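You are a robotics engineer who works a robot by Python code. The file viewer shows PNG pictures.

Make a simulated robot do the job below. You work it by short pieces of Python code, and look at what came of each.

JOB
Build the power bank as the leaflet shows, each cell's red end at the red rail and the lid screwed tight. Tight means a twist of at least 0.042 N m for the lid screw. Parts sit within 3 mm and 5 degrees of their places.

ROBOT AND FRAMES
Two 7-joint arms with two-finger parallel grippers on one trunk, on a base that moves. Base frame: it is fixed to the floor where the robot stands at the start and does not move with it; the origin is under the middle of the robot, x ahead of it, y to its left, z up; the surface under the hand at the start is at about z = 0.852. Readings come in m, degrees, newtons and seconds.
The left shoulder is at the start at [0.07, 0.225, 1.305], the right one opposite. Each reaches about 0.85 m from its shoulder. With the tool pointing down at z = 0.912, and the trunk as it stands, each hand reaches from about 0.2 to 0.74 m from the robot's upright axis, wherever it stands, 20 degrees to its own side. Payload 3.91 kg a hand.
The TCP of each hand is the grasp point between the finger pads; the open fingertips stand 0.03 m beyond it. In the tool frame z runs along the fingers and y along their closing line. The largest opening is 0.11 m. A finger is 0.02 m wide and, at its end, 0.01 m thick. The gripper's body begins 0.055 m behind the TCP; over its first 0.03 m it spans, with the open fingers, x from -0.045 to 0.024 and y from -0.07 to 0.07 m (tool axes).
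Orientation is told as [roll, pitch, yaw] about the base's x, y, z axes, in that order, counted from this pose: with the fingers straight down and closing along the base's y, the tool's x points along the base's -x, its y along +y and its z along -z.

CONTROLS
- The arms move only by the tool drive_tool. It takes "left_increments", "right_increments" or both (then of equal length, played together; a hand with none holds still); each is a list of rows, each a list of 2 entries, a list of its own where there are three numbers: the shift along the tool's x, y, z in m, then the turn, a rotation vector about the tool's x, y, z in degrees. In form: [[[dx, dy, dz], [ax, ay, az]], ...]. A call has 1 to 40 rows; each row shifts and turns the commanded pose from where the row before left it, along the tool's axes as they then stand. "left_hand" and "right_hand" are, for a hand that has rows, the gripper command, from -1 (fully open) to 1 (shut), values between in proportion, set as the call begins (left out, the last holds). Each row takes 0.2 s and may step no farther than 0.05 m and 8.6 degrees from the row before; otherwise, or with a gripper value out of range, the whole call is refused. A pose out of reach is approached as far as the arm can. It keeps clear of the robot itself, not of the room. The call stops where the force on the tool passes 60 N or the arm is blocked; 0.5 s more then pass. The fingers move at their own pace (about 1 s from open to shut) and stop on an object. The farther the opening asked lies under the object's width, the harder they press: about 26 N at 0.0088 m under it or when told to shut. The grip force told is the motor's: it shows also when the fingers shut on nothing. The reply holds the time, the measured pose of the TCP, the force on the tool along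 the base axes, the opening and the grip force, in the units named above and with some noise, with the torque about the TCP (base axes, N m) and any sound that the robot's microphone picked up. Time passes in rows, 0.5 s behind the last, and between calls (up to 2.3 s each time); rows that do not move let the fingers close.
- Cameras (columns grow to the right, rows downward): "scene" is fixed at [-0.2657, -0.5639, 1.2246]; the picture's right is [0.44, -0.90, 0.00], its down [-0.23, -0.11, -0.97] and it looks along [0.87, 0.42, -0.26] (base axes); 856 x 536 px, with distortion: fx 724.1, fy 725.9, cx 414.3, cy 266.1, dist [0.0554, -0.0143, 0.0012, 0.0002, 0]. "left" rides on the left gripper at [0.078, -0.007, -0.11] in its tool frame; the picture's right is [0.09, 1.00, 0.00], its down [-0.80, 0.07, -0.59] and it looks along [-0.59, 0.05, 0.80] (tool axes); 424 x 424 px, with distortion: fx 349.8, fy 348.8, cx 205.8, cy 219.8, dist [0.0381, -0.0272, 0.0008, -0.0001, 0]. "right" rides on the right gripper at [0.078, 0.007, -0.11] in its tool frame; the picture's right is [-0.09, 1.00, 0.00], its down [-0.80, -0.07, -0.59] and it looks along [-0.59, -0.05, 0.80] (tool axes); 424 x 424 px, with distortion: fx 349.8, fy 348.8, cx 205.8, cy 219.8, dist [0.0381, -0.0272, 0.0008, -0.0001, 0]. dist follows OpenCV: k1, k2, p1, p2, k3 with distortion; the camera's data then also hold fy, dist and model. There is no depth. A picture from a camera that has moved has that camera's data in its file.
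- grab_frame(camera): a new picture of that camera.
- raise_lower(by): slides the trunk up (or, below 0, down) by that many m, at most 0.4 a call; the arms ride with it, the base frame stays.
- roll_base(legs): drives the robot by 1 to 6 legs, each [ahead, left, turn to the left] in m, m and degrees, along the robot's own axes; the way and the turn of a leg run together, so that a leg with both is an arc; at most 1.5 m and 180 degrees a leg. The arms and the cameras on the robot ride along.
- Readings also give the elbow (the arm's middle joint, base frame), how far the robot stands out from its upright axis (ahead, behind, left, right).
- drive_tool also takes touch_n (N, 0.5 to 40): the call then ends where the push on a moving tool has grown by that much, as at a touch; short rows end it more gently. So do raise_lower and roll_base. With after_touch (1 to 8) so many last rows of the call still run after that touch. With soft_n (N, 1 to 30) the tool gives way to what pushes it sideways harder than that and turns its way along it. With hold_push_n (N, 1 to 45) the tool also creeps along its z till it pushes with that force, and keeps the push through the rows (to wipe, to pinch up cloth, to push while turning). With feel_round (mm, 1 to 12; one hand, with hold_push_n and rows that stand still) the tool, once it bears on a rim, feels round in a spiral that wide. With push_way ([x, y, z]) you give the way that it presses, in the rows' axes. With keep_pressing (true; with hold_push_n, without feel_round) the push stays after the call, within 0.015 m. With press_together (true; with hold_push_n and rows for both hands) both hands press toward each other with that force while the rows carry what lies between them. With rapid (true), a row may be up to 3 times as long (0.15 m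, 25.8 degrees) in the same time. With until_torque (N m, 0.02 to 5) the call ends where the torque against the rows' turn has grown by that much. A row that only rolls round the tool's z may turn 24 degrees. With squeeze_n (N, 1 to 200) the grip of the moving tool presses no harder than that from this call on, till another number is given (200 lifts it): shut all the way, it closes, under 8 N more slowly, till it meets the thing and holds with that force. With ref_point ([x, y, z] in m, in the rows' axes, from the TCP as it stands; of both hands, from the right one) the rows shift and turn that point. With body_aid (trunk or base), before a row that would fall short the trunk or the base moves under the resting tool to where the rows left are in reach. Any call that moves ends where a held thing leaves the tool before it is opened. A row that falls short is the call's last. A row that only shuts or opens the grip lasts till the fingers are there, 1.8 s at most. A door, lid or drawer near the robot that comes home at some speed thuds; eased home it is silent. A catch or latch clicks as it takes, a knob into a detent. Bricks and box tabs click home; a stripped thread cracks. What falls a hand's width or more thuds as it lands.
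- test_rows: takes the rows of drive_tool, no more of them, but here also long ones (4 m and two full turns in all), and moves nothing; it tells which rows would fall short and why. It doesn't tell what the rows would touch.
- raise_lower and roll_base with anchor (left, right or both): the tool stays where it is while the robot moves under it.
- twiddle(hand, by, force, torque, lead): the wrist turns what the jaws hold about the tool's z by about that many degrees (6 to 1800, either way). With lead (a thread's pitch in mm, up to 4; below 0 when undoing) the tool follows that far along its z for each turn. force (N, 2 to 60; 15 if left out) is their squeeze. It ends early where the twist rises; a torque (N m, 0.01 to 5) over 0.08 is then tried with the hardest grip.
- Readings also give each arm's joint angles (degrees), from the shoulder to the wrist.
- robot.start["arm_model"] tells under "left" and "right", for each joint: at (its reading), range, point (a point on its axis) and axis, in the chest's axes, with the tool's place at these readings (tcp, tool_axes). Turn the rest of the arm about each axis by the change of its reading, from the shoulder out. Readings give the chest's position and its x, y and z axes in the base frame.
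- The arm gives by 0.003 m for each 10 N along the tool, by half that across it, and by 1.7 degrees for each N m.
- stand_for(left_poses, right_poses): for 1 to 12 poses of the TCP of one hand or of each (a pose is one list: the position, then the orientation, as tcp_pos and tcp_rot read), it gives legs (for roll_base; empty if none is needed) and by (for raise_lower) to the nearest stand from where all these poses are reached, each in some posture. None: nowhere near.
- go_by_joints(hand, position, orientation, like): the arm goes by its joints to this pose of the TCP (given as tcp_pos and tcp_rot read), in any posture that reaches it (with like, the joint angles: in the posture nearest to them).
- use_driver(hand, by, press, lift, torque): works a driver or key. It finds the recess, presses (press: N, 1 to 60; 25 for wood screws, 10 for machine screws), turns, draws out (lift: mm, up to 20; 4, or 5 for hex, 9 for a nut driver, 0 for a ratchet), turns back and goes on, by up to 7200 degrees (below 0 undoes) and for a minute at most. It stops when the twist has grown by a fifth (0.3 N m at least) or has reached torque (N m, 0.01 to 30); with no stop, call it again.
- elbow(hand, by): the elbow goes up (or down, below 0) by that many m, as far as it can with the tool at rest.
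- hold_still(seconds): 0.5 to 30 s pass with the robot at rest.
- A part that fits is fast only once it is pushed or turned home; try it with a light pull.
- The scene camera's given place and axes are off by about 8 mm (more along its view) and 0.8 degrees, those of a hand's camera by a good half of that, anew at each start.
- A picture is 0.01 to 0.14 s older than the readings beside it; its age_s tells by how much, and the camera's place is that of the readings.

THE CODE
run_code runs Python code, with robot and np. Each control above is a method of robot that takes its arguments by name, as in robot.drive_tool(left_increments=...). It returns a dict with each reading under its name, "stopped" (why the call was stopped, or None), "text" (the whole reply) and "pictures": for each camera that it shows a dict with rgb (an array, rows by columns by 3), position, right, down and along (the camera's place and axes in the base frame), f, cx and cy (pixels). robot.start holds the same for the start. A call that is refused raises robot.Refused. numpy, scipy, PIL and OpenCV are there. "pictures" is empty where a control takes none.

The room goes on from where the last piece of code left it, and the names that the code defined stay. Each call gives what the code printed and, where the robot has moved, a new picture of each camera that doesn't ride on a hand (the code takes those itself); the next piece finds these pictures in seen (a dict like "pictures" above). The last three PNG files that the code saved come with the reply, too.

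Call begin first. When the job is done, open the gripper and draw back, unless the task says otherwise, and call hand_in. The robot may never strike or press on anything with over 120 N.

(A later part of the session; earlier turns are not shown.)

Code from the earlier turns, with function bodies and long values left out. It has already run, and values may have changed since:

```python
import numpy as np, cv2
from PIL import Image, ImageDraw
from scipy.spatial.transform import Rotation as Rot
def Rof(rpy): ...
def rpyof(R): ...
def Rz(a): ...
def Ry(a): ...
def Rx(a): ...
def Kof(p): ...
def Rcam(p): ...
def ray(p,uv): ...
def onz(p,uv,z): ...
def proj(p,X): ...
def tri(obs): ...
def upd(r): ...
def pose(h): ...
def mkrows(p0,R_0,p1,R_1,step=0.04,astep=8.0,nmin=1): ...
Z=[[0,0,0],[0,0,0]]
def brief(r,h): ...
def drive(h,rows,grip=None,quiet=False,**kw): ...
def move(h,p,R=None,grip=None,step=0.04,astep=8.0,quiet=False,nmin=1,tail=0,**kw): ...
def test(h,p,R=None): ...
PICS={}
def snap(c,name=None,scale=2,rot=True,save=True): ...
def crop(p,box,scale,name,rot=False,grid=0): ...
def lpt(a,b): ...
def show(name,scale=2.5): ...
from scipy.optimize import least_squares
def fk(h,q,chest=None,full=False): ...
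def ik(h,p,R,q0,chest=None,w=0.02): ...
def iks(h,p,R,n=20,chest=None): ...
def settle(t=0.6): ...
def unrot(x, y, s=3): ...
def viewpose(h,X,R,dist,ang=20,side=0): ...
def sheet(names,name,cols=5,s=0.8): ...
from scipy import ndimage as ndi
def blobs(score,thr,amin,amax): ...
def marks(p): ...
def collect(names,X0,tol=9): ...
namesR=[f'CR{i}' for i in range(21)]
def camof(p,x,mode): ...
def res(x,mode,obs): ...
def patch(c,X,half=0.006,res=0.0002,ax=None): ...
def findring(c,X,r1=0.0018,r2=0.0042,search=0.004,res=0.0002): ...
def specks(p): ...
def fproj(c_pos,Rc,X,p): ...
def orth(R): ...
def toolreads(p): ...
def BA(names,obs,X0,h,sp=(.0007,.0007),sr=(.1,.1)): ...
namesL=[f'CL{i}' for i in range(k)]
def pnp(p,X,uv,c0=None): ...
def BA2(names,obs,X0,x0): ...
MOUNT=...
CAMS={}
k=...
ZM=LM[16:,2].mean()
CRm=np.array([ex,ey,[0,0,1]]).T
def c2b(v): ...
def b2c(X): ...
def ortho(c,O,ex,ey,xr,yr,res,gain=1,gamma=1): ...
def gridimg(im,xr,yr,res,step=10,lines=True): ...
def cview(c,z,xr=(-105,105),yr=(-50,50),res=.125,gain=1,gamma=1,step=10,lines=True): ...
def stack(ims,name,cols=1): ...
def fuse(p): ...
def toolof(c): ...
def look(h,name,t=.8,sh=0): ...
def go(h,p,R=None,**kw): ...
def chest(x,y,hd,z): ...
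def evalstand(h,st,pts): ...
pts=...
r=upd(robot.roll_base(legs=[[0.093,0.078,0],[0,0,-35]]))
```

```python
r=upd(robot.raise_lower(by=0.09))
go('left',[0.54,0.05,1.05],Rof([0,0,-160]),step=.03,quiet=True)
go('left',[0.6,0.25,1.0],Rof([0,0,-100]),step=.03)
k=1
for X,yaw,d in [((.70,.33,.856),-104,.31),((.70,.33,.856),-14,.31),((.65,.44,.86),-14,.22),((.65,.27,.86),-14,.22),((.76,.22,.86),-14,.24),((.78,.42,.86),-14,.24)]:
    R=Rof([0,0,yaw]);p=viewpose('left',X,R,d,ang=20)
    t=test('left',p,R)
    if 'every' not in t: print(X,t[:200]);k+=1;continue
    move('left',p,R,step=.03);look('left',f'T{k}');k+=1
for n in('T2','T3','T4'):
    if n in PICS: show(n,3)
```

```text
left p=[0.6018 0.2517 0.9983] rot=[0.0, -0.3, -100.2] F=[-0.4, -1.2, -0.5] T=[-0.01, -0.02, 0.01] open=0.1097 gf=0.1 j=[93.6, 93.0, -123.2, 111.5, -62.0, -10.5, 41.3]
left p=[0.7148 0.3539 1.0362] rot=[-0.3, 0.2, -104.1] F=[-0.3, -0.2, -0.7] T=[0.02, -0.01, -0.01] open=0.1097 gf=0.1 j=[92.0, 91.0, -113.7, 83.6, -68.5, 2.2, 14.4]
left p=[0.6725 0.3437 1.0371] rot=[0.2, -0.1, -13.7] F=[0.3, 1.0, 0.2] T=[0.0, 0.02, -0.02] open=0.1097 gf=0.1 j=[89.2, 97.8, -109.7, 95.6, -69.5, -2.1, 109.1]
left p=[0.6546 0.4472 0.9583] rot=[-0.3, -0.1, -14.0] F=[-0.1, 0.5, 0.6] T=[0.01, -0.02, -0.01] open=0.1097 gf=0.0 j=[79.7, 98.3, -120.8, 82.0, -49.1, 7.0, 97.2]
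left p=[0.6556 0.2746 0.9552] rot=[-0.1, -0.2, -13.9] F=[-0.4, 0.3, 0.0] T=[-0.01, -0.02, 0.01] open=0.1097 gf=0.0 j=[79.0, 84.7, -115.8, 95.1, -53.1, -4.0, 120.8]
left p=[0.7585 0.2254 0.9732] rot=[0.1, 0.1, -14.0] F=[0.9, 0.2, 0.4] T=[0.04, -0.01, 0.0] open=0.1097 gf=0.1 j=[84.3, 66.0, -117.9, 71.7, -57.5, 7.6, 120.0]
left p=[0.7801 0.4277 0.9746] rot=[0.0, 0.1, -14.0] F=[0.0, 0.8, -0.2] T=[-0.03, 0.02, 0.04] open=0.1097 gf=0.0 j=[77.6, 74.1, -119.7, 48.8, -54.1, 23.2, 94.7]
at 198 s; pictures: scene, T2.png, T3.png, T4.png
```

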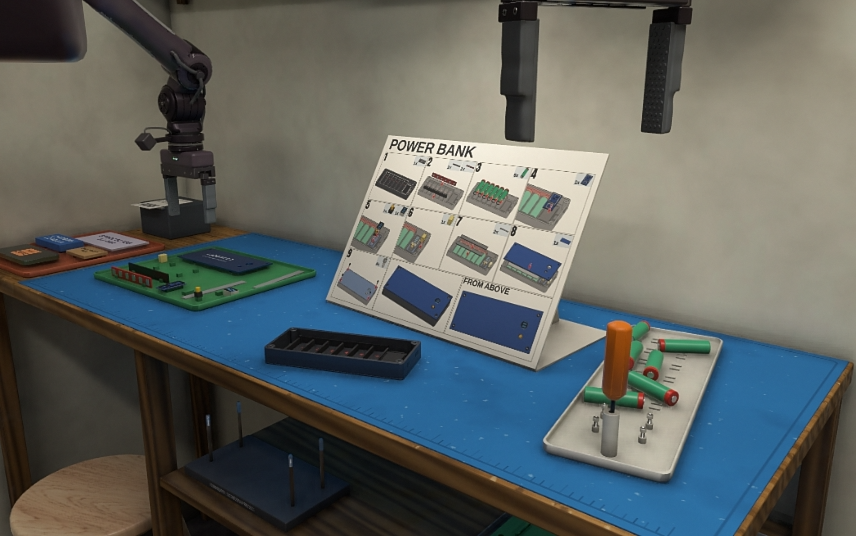

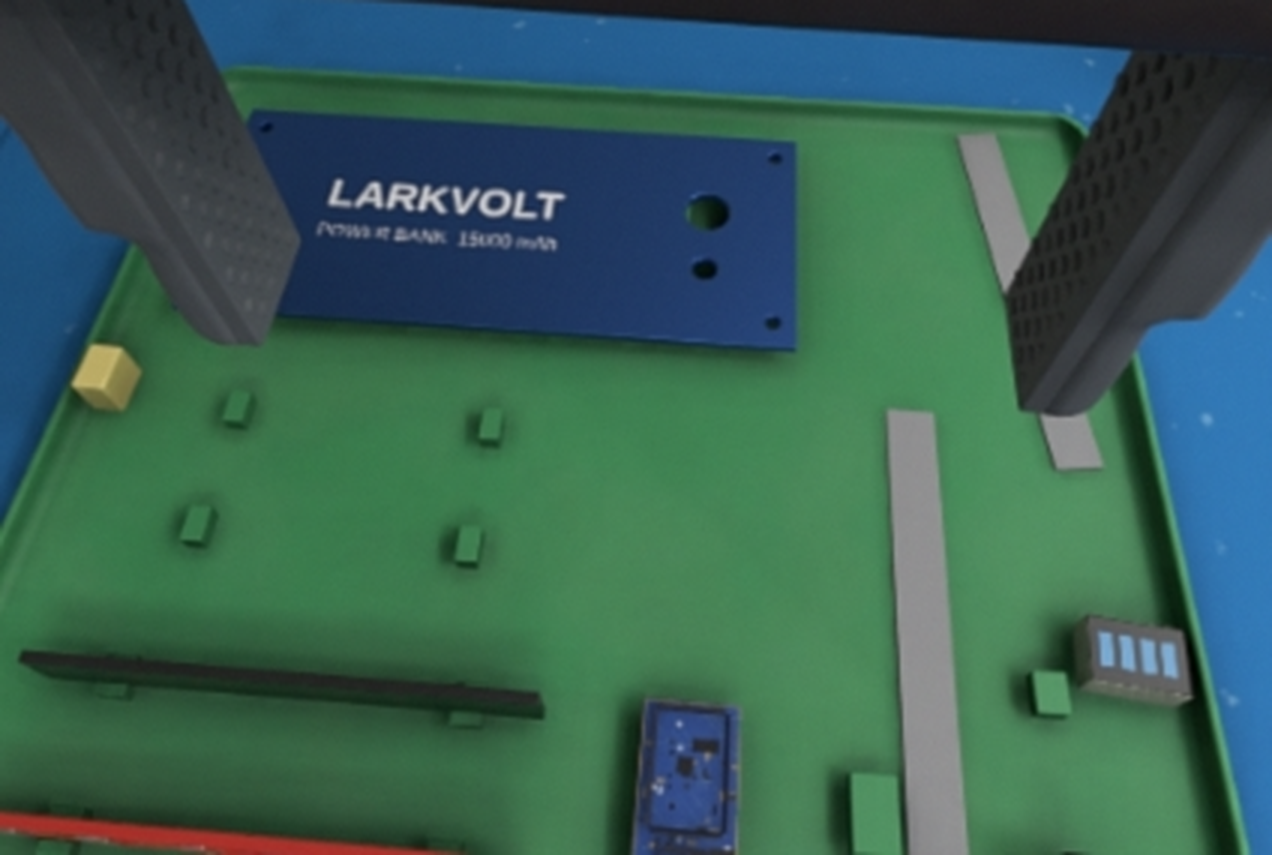

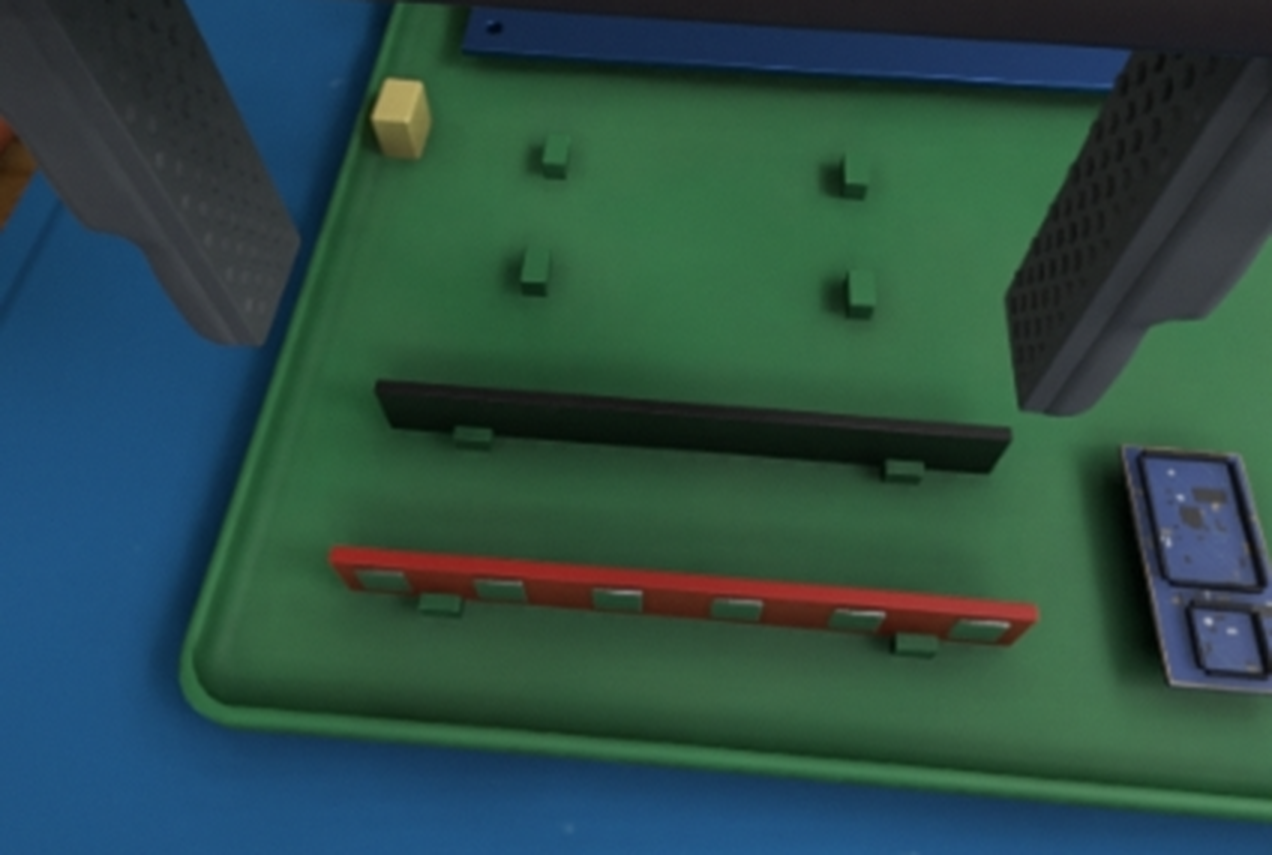

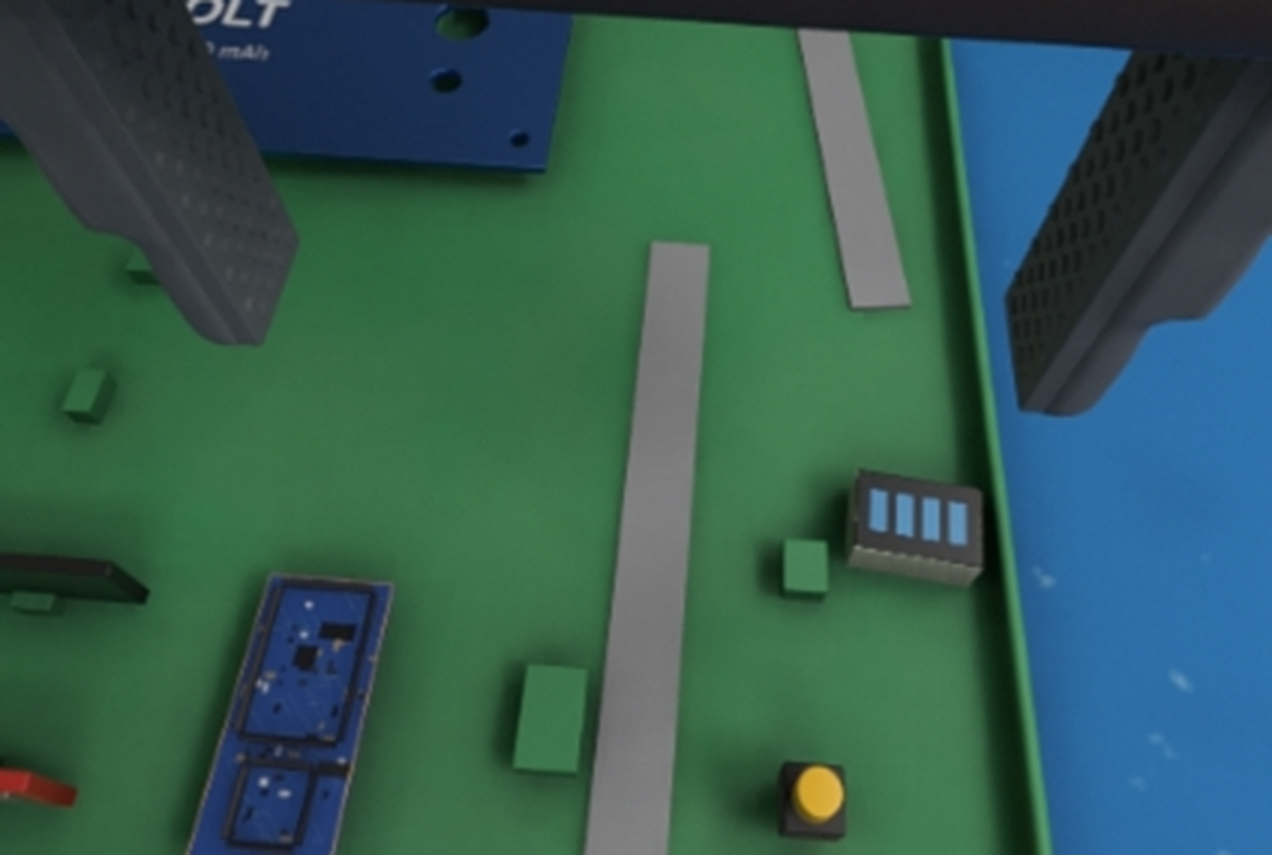

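```python
def toolcam(h,p):
    Rm,pm=MOUNT[h];q=dict(p);q['position']=pm.copy();q['right'],q['down'],q['along']=Rm.T;return q
def gripcmd(w): return float(np.clip(1-2*w/0.11,-1,1))
def setgrip(h,w,n=6,**kw): return drive(h,[Z]*n,grip=gripcmd(w) if w is not None else 1.0,**kw)
def overlay(c,box,s,segs,name=None,col=(255,255,0),gain=1,gamma=1,rot=True):
    im=np.clip(255*(c['rgb']/255.*gain)**gamma,0,255).astype(np.uint8)
    I=Image.fromarray(im).crop(box);I=I.resize((I.width*s,I.height*s),Image.BICUBIC);d=ImageDraw.Draw(I)
    for sg in segs:
        uv=(proj(c,sg).reshape(-1,2)-np.array(box[:2])+.5)*s
        if len(uv)==1: d.ellipse([*(uv[0]-2),*(uv[0]+2)],outline=col)
        else: d.line([tuple(a) for a in uv],fill=col)
    if rot: I=I.rotate(180)
    if name: I.save(name+'.png')
    return I
def fingersegs(w):
    o=[]
    for sg in(1,-1):
        y=sg*w/2;y2=y+sg*.01
        o.append([[-.01,y,-.02],[-.01,y,.03],[.01,y,.03],[.01,y,-.02]]);o.append([[.01,y,.03],[.01,y2,.03]])
    return o
go('left',[0.68,0.36,.98],Rof([0,0,-14]),quiet=True)
ims=[]
for w in(.06,.02,0):
    r=setgrip('left',w);p=snap('left',f'G{int(w*1000)}',save=False)
    ims.append(overlay(toolcam('left',p),(100,130,320,280),5,fingersegs(r['left_opening']),gamma=.7))
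ims.append(overlay(toolcam('left',PICS['T2']),(0,130,220,280),5,fingersegs(.1097),gamma=.7))
stack(ims,'a',2)
```

```text
left p=[0.6787 0.3578 0.9811] rot=[0.0, 0.3, -14.0] F=[0.6, 0.5, -1.3] T=[-0.01, -0.01, 0.0] open=0.06 gf=0.1 j=[79.8, 92.1, -113.2, 87.6, -56.8, 1.7, 107.5]
left p=[0.6787 0.3582 0.9812] rot=[0.0, 0.3, -14.0] F=[-0.1, -0.5, -0.1] T=[-0.02, 0.01, -0.01] open=0.0197 gf=0.0 j=[79.8, 92.1, -113.1, 87.5, -56.8, 1.8, 107.4]
left p=[0.6782 0.3603 0.9807] rot=[0.3, 0.1, -14.0] F=[0.6, -0.1, 0.8] T=[0.0, 0.02, -0.02] open=0.0001 gf=19.8 j=[79.8, 92.3, -113.1, 88.0, -56.6, 1.2, 107.5]
at 206 s; pictures: scene
```

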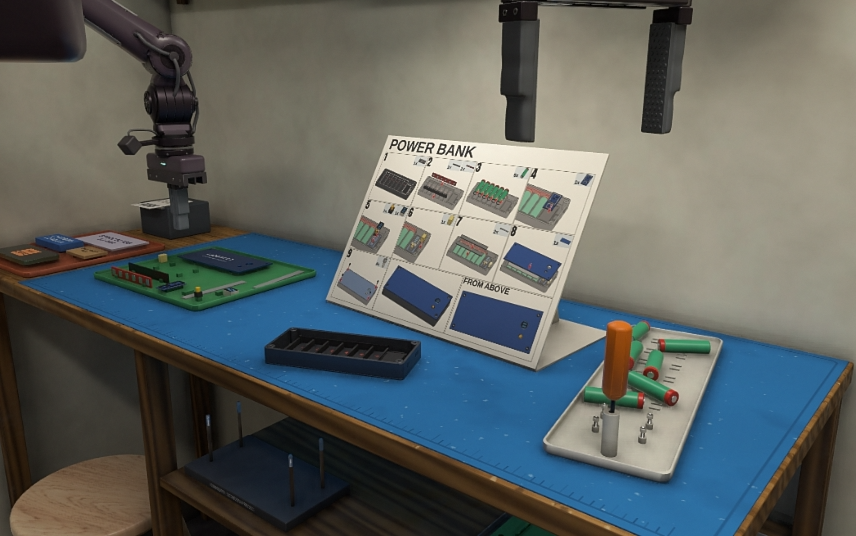

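View /workdir/runs/start0/a.png

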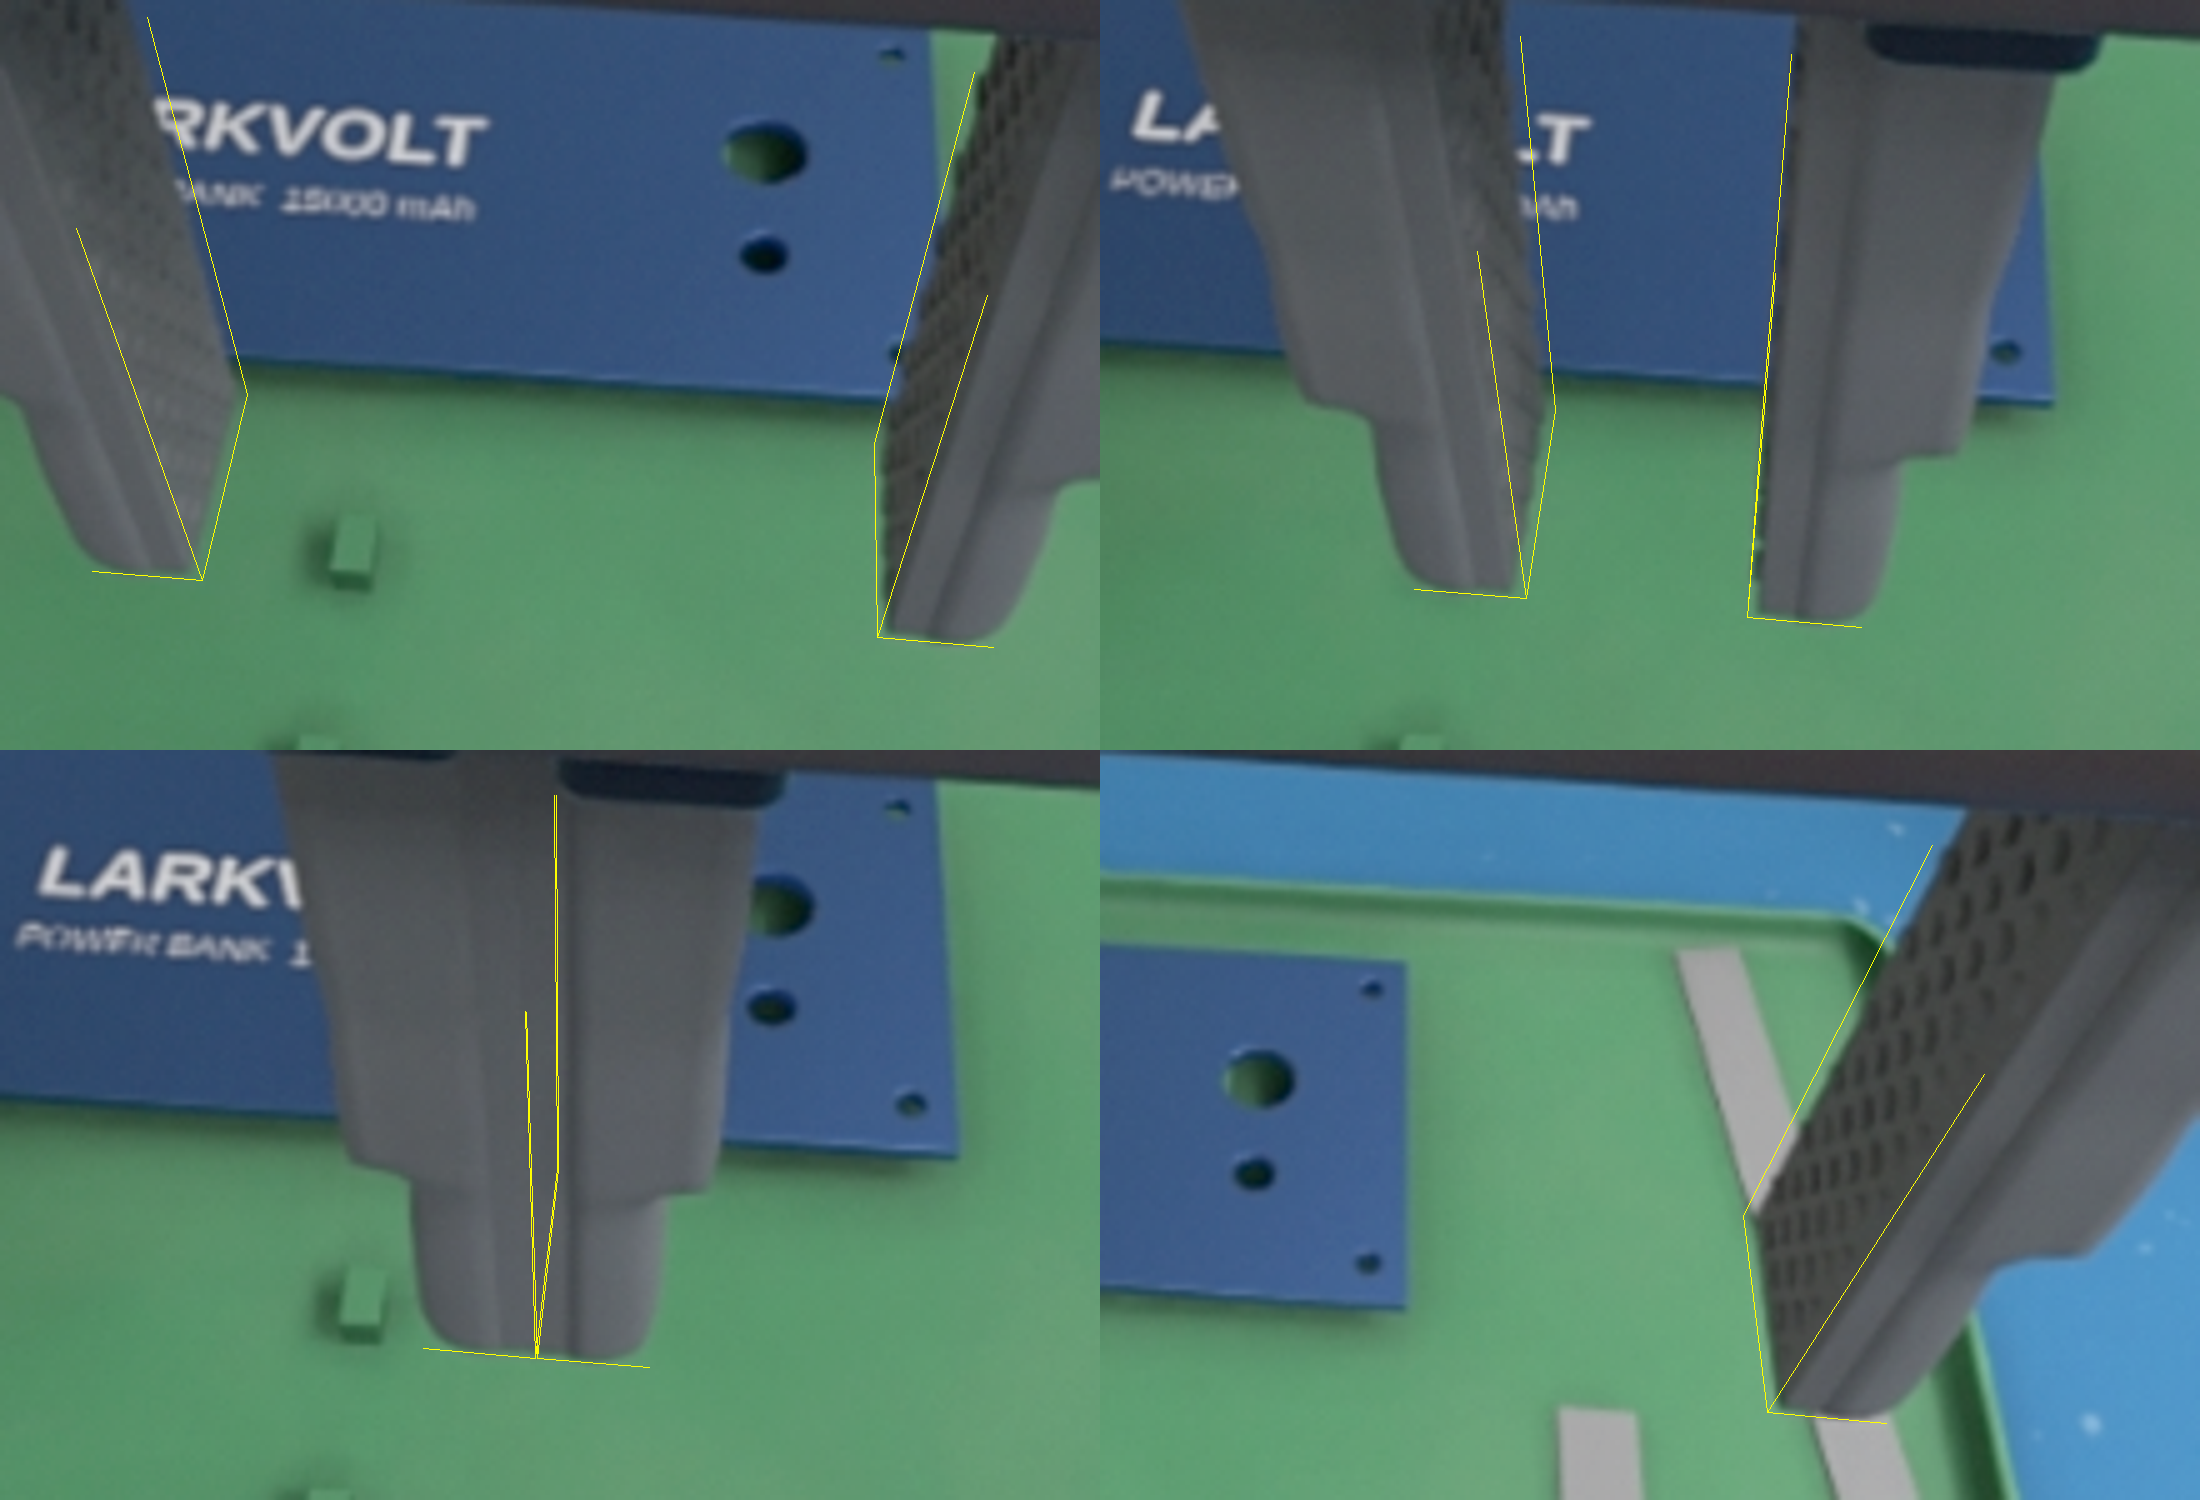

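```python
setgrip('left',.11,quiet=True)
TY=-13.8
TO=np.array([0.65,0.40,ZM]);TRm=Rz(TY-90)
def t2b(v): return TO+np.array(v)@TRm.T/1000
def b2t(X): return (np.array(X)-TO)@TRm*1000
def tview(c,z,xr,yr,res=.125,gain=1,gamma=1,step=10,lines=False):
    return gridimg(ortho(c,t2b([0,0,z]),TRm[:,0],TRm[:,1],xr,yr,res,gain,gamma),xr,yr,res,step,lines)
T=CAMS['T3'];a=onz(T,[unrot(333,552),unrot(1036,610),unrot(377,384),unrot(1011,432)],.874);print(a,b2t(a))
X=a.mean(0);X[2]=.865
for n,yaw,d in[('RA',-104,.21),('RB',-194,.21),('RC',-284,.21)]:
    R=Rof([0,0,yaw]);go('left',viewpose('left',X,R,d,ang=20),R,step=.03,quiet=True);look('left',n)
stack([Image.fromarray(PICS[n]['rgb'][:285]).rotate(180).resize((742,499),Image.LANCZOS) for n in('RA','RB','RC','T1')],'a',2)
```

```text
[[0.6452 0.5057 0.874 ]
 [0.6161 0.3816 0.874 ]
 [0.6783 0.498  0.874 ]
 [0.6493 0.3739 0.874 ]] [[-101.4507  -29.9123   21.9397]
 [  25.9664  -28.4816   21.9397]
 [-101.8987    4.1509   21.9397]
 [  25.5683    5.5088   21.9397]]
at 219 s; pictures: scene, a.png
```

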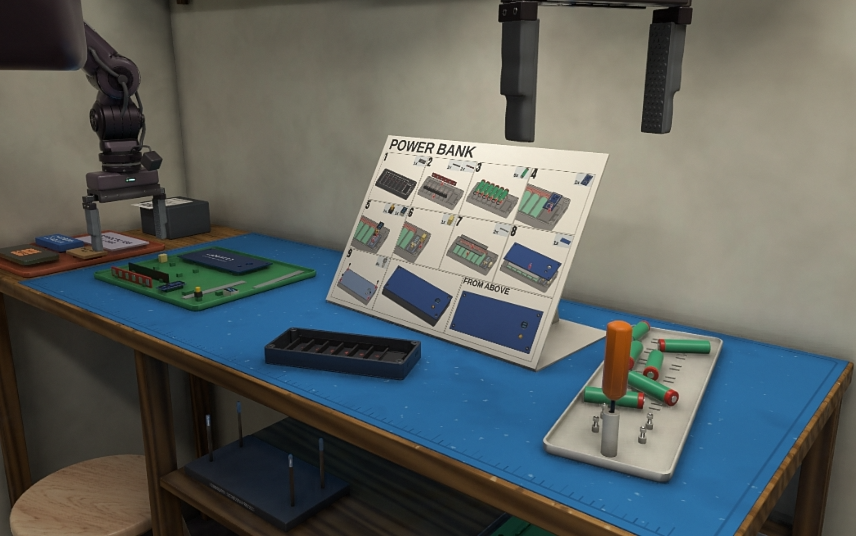

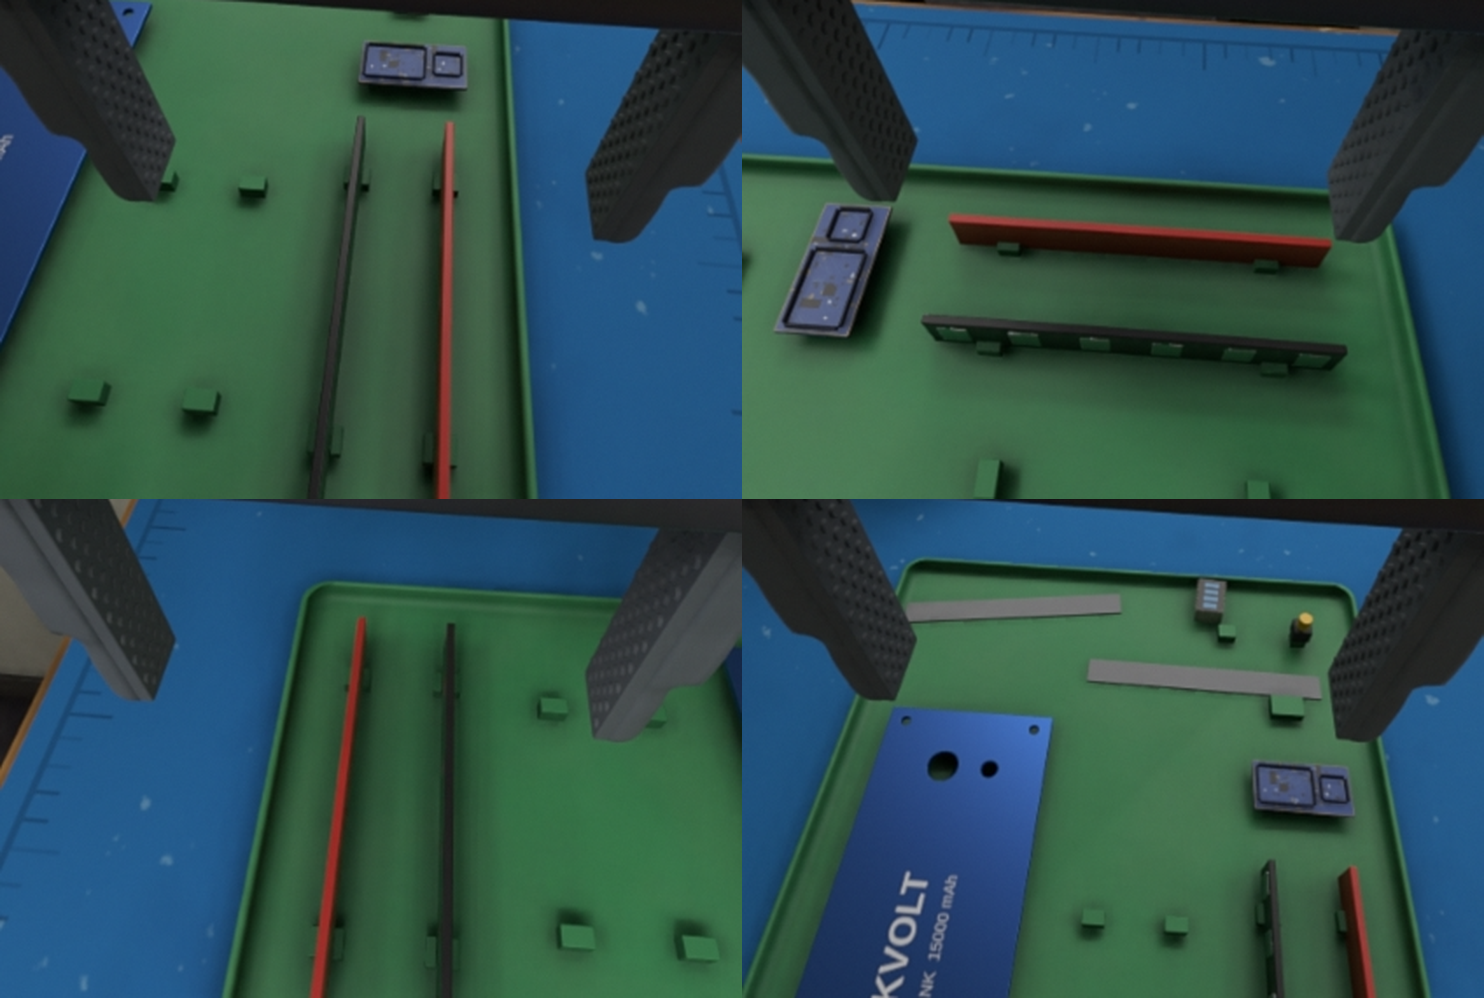

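```python
src5=r'''
def boxsegs(c,R,dims,campos,sil=False,skipbottom=False):
    c=np.array(c);h=np.array(dims)/2;loc=R.T@(np.array(campos)-c);out=[]
    for ax in range(3):
        a,b=[i for i in range(3) if i!=ax]
        for sa in(1,-1):
            for sb in(1,-1):
                fa=sa*loc[a]>h[a];fb=sb*loc[b]>h[b]
                if not(fa or fb) or (sil and fa and fb): continue
                if skipbottom and b==2 and sb==-1: continue
                out.append((ax,a,sa,b,sb))
    return out
def boxedge(c,R,dims,e):
    ax,a,sa,b,sb=e;h=np.array(dims)/2;p=np.zeros((2,3));p[:,a]=sa*h[a];p[:,b]=sb*h[b];p[0,ax]=-h[ax];p[1,ax]=h[ax]
    return np.array(c)+p@R.T
def cproj(c,X): return fproj(np.array(c['position']),Rcam(c),np.array(X,float).reshape(-1,3),c)
def fingermask(c):
    m=np.zeros((424,424),np.uint8)
    if 'cam' not in c: return np.zeros(c['rgb'].shape[:2],bool)
    tc=toolcam(c['cam'],c);w=c['open']
    for sg in(1,-1):
        for z0,z1,t in((.0305,.005,.0115),(.012,-.045,.019)):
            P=[[x,sg*(w/2+y),z] for x in(-.0105,.0105) for y in(0,t) for z in(z0,z1)]
            cv2.fillConvexPoly(m,cv2.convexHull(np.round(cproj(tc,P)).astype(np.int32)),1)
    m=cv2.dilate(m,np.ones((3,3)));m[258:]=1;m[:2]=1;m[:,:2]=1;m[:,-2:]=1
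    return m>0
def findedges(c,P,Tn,rng,mask,thr=4,img=None):
    uv=cproj(c,P);t=cproj(c,P+Tn*1e-4)-uv;t/=np.linalg.norm(t,axis=1,keepdims=True)+1e-12;n=np.c_[-t[:,1],t[:,0]]
    ss=np.arange(-rng-1,rng+1.01,.25);im=(c['rgb'] if img is None else img).astype(np.float32)
    acc=0
    for o in(-1,0,1):
        q=(uv[:,None]+ss[None,:,None]*n[:,None]+o*t[:,None]).astype(np.float32)
        a=cv2.remap(im,q[...,0],q[...,1],cv2.INTER_LINEAR,borderMode=cv2.BORDER_REPLICATE)
        acc=acc+(a if a.ndim==3 else a[...,None])/3
    acc=ndi.gaussian_filter1d(acc,1.5,axis=1)
    g=np.linalg.norm(acc[:,4:]-acc[:,:-4],axis=2);s2=ss[2:-2]
    loc=(g[:,1:-1]>=g[:,:-2])&(g[:,1:-1]>=g[:,2:]);w=np.exp(-.5*(s2[1:-1]/(rng*.8))**2)
    j=(g[:,1:-1]*loc*w).argmax(1)+1;i=np.arange(len(P))
    den=g[i,j-1]-2*g[i,j]+g[i,j+1];d=s2[j]+.25*np.clip(.5*(g[i,j-1]-g[i,j+1])/np.where(np.abs(den)<1e-6,-1e-6,den),-1,1)
    e=uv+d[:,None]*n;H,W=mask.shape
    ins=(e[:,0]>1)&(e[:,0]<W-2)&(e[:,1]>1)&(e[:,1]<H-2)
    ei=np.clip(np.round(e).astype(int),0,[W-1,H-1]);ui=np.clip(np.round(uv).astype(int),0,[W-1,H-1])
    ok=ins&loc.any(1)&(g[i,j]>thr)&~mask[ei[:,1],ei[:,0]]&~mask[ui[:,1],ui[:,0]]
    return e,n,ok
def efit(model,x0,cams,free=None,rngs=(4,3,2,1.5),prior=None,thr=4,masks=None,verbose=True,shift=0):
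    # model(x,cam,sel)->(points,tangents,sel); x in mm/deg
    x=np.array(x0,float);free=list(range(len(x))) if free is None else list(free)
    masks=masks or [fingermask(c) for c in cams];sh=np.zeros((len(cams),3))
    def cm(k,sh): 
        q=dict(cams[k]);q['position']=cams[k]['position']+sh[k]/1000;return q
    for rng in rngs:
        data=[]
        for k,(c,m) in enumerate(zip(cams,masks)):
            c=cm(k,sh);P,Tn,sel=model(x,c,None);e,n,ok=findedges(c,P,Tn,rng,m,thr);data.append((sel,e,n,ok))
        def f(v):
            y=x.copy();y[free]=v[:len(free)];o=[];s_=v[len(free):].reshape(-1,3) if shift else sh
            for k,(sel,e,n,ok) in enumerate(data):
                c=cm(k,s_);P,_,_=model(y,c,sel);o.append((((cproj(c,P)-e)*n).sum(1))[ok]/.35)
            if prior is not None: o.append(((y-np.array(x0))/np.array(prior))[free])
            if shift: o.append(s_.ravel()/shift)
            return np.concatenate(o)
        s=least_squares(f,np.r_[x[free],sh.ravel()] if shift else x[free],loss='cauchy',f_scale=1.2,max_nfev=25);x[free]=s.x[:len(free)]
        if shift: sh=s.x[len(free):].reshape(-1,3)
    if verbose: print('efit',x.round(2),'n',len(s.fun),'med px',round(np.median(np.abs(s.fun))*.35,2),*( ['shift',sh.round(2).tolist()] if shift else []))
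    efit.cams=[cm(k,sh) for k in range(len(cams))];efit.med=np.median(np.abs(s.fun))*.35;efit.n=len(s.fun)
    return x
def sampleseg(a,b,n,marg=.08):
    t=np.linspace(marg,1-marg,n)[:,None];d=np.array(b)-np.array(a)
    return np.array(a)+t*d,np.tile(d/np.linalg.norm(d),(n,1))
def rpyR(r,p,y): return Rot.from_euler('xyz',[r,p,y],degrees=True).as_matrix()
def boxmodel(O,F,sil=False,skipbottom=False,ref='top',nmax=25,only=None):
    # x: cx,cy,cz(top face),roll,pitch,yaw,L,W,H in frame (O,F), mm
    def m(x,c,sel):
        R=F@rpyR(*x[3:6]);dims=x[6:9]/1000;cen=O+F@x[:3]/1000-(R[:,2]*dims[2]/2 if ref=='top' else 0)
        if sel is None:
            sel=[(e,int(np.clip(x[6+e[0]]/1.5,4,nmax))) for e in boxsegs(cen,R,dims,c['position'],sil,skipbottom) if only is None or only(e)]
        o=[sampleseg(*boxedge(cen,R,dims,e),n,min(.3,max(.02,1.0/x[6+e[0]]))) for e,n in sel]
        return np.concatenate([a[0] for a in o]),np.concatenate([a[1] for a in o]),sel
    return m
def showfit(items,cams,name,size=500,cols=None,gamma=.75,pad=12):
    ims=[]
    for c in cams:
        P=np.concatenate([m(np.array(x,float),c,None)[0] for m,x in items]);uv=cproj(c,P)
        H,W=c['rgb'].shape[:2]
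        lo=np.clip(uv.min(0)-pad,0,[W-10,H-10]).astype(int);hi=np.clip(uv.max(0)+pad,lo+10,[W,H]).astype(int)
        s=size/max(hi-lo)
        im=np.clip(255*(c['rgb']/255.)**gamma,0,255).astype(np.uint8)
        I=Image.fromarray(im).crop((*lo,*hi));I=I.resize((int(I.width*s),int(I.height*s)),Image.BICUBIC);d=ImageDraw.Draw(I)
        for u in (uv-lo+.5)*s: d.ellipse([*(u-.8),*(u+.8)],fill=(255,255,0))
        ims.append(I.rotate(180) if 'cam' in c else I)
    stack(ims,name,cols or min(len(ims),3))
'''
open('h5.py','w').write(src5);exec(src5)
bm=boxmodel(TO,TRm,sil=True)
cams=[CAMS[n] for n in('T3','RA','RB','RC')]
for n,pts in(('T3',[(333,552),(1036,610),(377,384),(1011,432)]),):
    pass
print(tri([(CAMS['T3'],unrot(1036,610)),(CAMS['RA'],unrot(449,123,1.75)),(CAMS['RB'],unrot(951-742,217,1.75))]))
X1=tri([(CAMS['T3'],unrot(1036,610)),(CAMS['RA'],unrot(449,123,1.75)),(CAMS['RB'],unrot(951-742,217,1.75))])[0]
X2=tri([(CAMS['T3'],unrot(333,552)),(CAMS['RC'],unrot(362,618-499,1.75)),(CAMS['RB'],unrot(1330-742,243,1.75))])[0]
X3=tri([(CAMS['T3'],unrot(350,588)),(CAMS['RB'],unrot(1320-742,267,1.75))])[0]
print(b2t([X1,X2,X3]))
cc=b2t((X1+X2)/2)
xr=efit(bm,[*cc,0,0,.6,129,3,17],cams,shift=.15)
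showfit([(bm,xr)],efit.cams,'a',700,2)
```

```text
(array([0.616 , 0.3815, 0.8747]), [array([-0.8,  0.1]), array([ 0. , -0.1]), array([-0.5, -0. ])])
[[  26.1254  -28.6345   22.6778]
 [-100.7239  -30.403    22.1341]
 [-102.4981  -30.4871    1.4121]]
efit [-36.84 -30.17  21.84  -1.09   0.1    0.62 129.43   1.69  21.23] n 308 med px 0.14 shift [[-1.49, -0.75, -0.02], [-0.07, -0.04, 0.05], [0.06, 0.23, -0.03], [1.22, -0.01, 0.0]]
at 219 s; pictures: a.png
```

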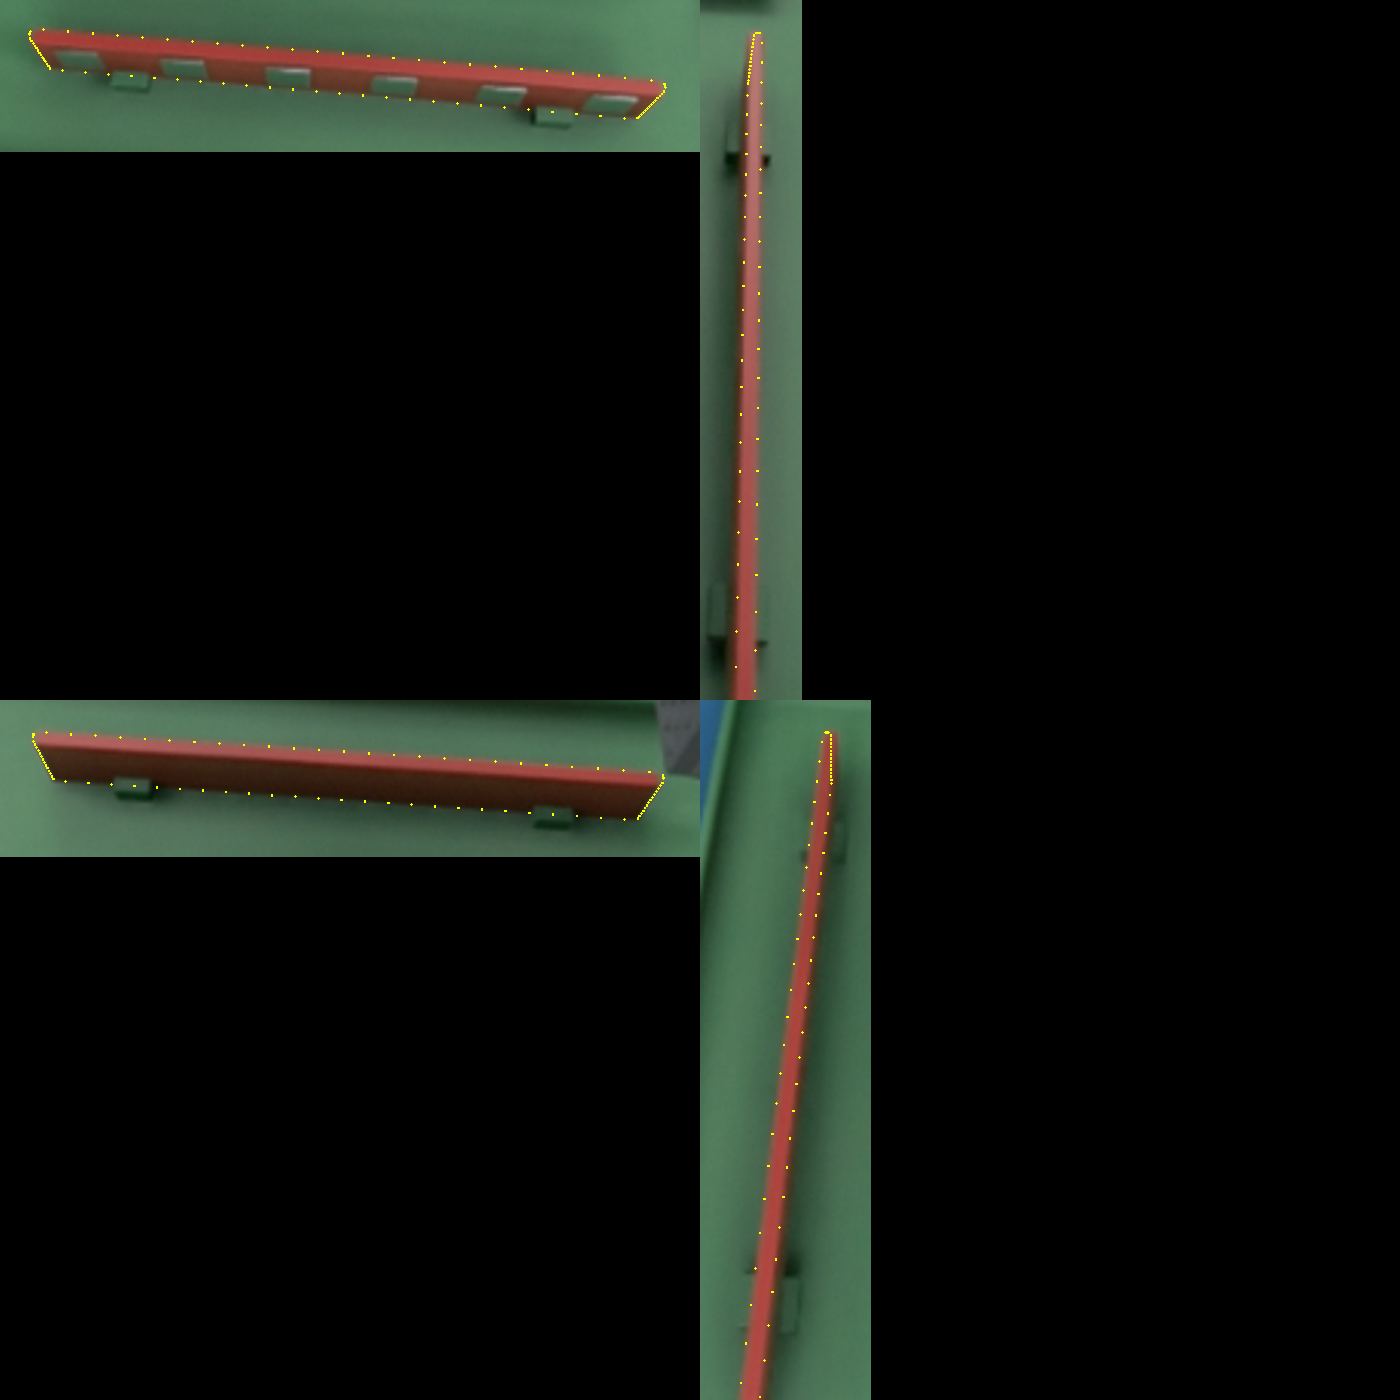

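```python
ims=[tview(CAMS[n],21.5,(-110,35),(-38,14),.16,gamma=.7) for n in('RA','RC','T3','RB')]
def sideview(c,y,xr,zr,res=.16,gamma=.7):
    return gridimg(ortho(c,t2b([0,y,0]),TRm[:,0],TRm[:,2],xr,zr,res,1,gamma),xr,zr,res,5,False)
stack([ims[0],ims[2],ims[1],ims[3],sideview(CAMS['T3'],-31.7,(-110,35),(-10,35)),sideview(CAMS['RB'],-28.7,(-110,35),(-10,35))],'a',2)
for n in('RA','RC','T3','RB'): print(n,b2t(CAMS[n]['position']))
```

```text
RA [-111.8567  -14.4413  212.5967]
RC [ 35.8209 -12.2585 212.0627]
T3 [-38.451  -88.0785 217.0431]
RB [-38.6927  62.0132 210.1637]
at 219 s; pictures: a.png
```

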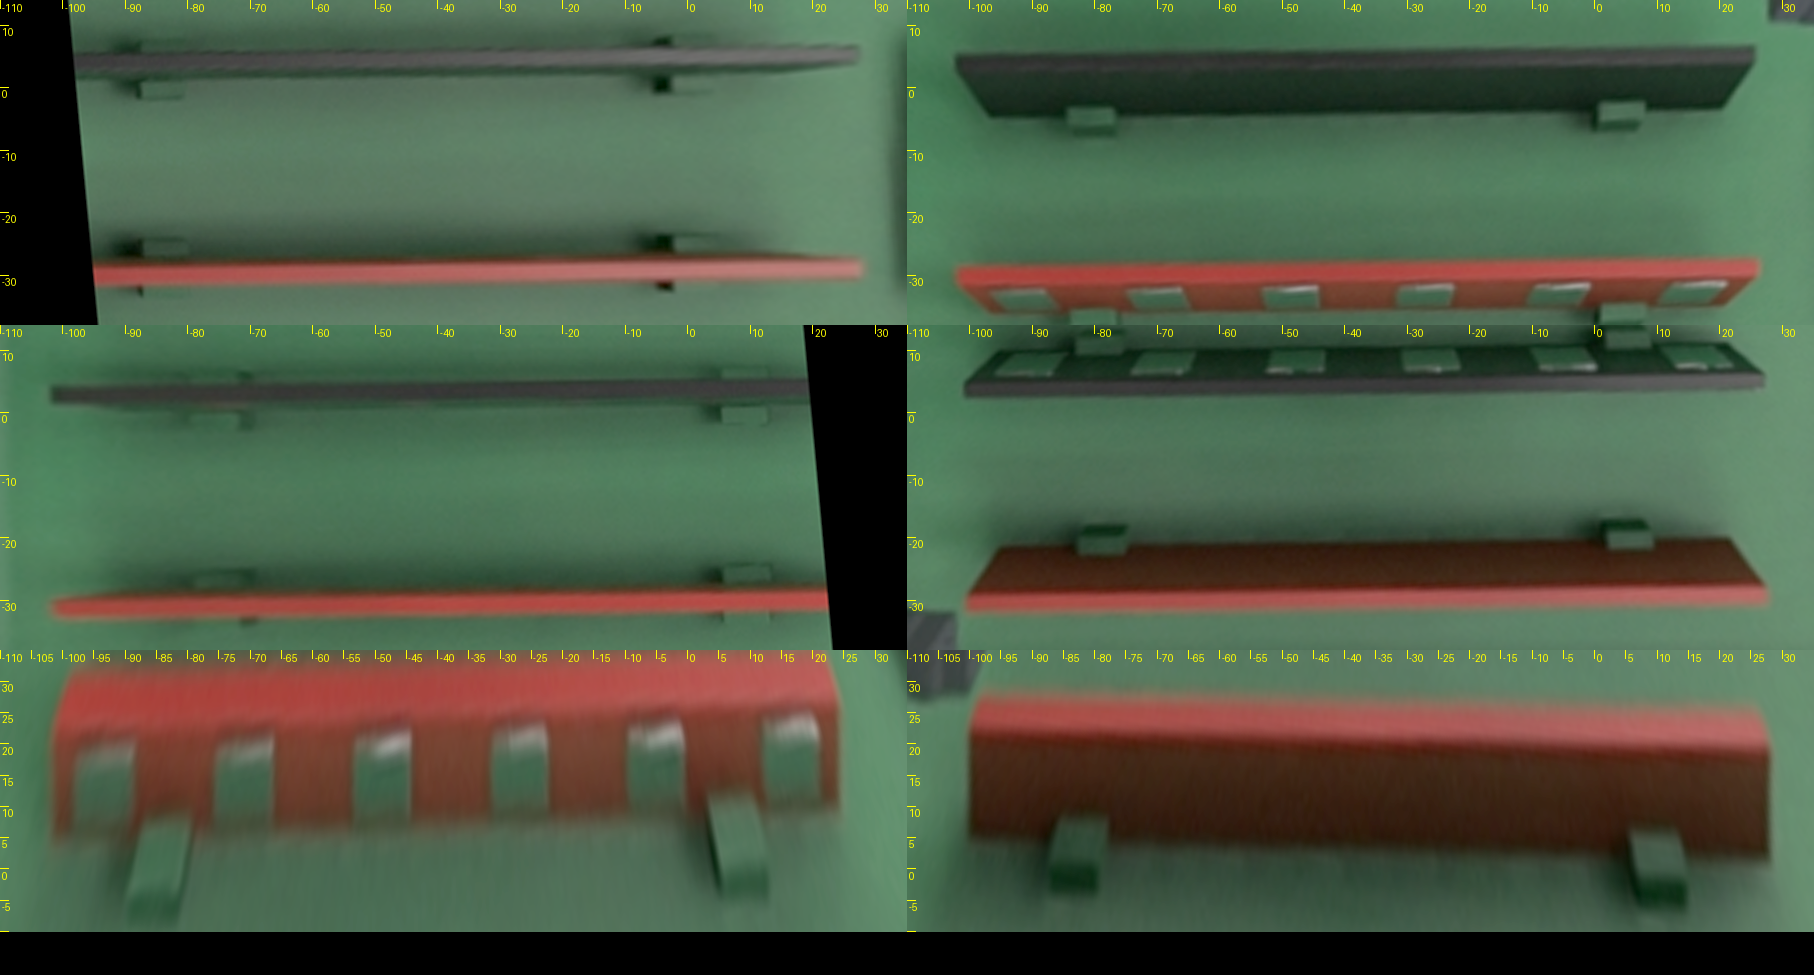

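```python
def circ(c,r,n,a0=0,a1=360):
    a=np.radians(np.linspace(a0,a1,n,endpoint=False));return np.array(c)+r*np.c_[np.cos(a),np.sin(a),0*a],np.c_[-np.sin(a),np.cos(a),0*a]
def cat(o): return np.concatenate([a[0] for a in o]),np.concatenate([a[1] for a in o])
def rimpts(Xo,Yo,Xi,Yi,z,rp,rh,zp,cam=None):
    o=[]
    for s in(1,-1):
        o+=[sampleseg([-88,s*Yo,z],[88,s*Yo,z],24,0),sampleseg([s*Xo,-33,z],[s*Xo,33,z],14,0),sampleseg([-80,s*Yi,z],[80,s*Yi,z],24,0),sampleseg([s*Xi,-25,z],[s*Xi,25,z],12,0)]
        for t in(1,-1):
            c=[s*89.45,t*32.48,zp];o.append(circ(c,rh,10));a=np.degrees(np.arctan2(-t,-s));o.append(circ(c,rp,8,a-70,a+90))
    return cat(o)
def rimmodel(x,c,sel):
    P,T=rimpts(*x);return c2b(P),T@CRm.T,0
cams=[CAMS[n] for n in namesR[::2]+namesL[::2]]
RIM=efit(rimmodel,[97,41,94,38,22.5,4.7,1.9,22.4],cams,rngs=(2,1.5,1.2))
def ribmodel(x,c,sel):
    x0,w,z,L=x;o=[]
    for i in range(7):
        for s in(1,-1):
            o.append(sampleseg([x0+22*i+s*w/2,-25,z],[x0+22*i+s*w/2,25,z],8,0))
            if 0<i<6:o.append(sampleseg([x0+22*i-.3,s*L,z],[x0+22*i+.3,s*L,z],3,0))
    P,T=cat(o);return c2b(P),T@CRm.T,0
RIB=efit(ribmodel,[-80.7,2.4,11,33],cams,rngs=(1.5,1.2,1.2),thr=3)
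```

```text
efit [97.06 40.98 93.99 38.06 22.36  5.06  1.95 22.38] n 2733 med px 0.14
efit [-80.76   1.85  10.48  32.77] n 2547 med px 0.23
at 219 s; pictures: none, as the robot has not moved
```

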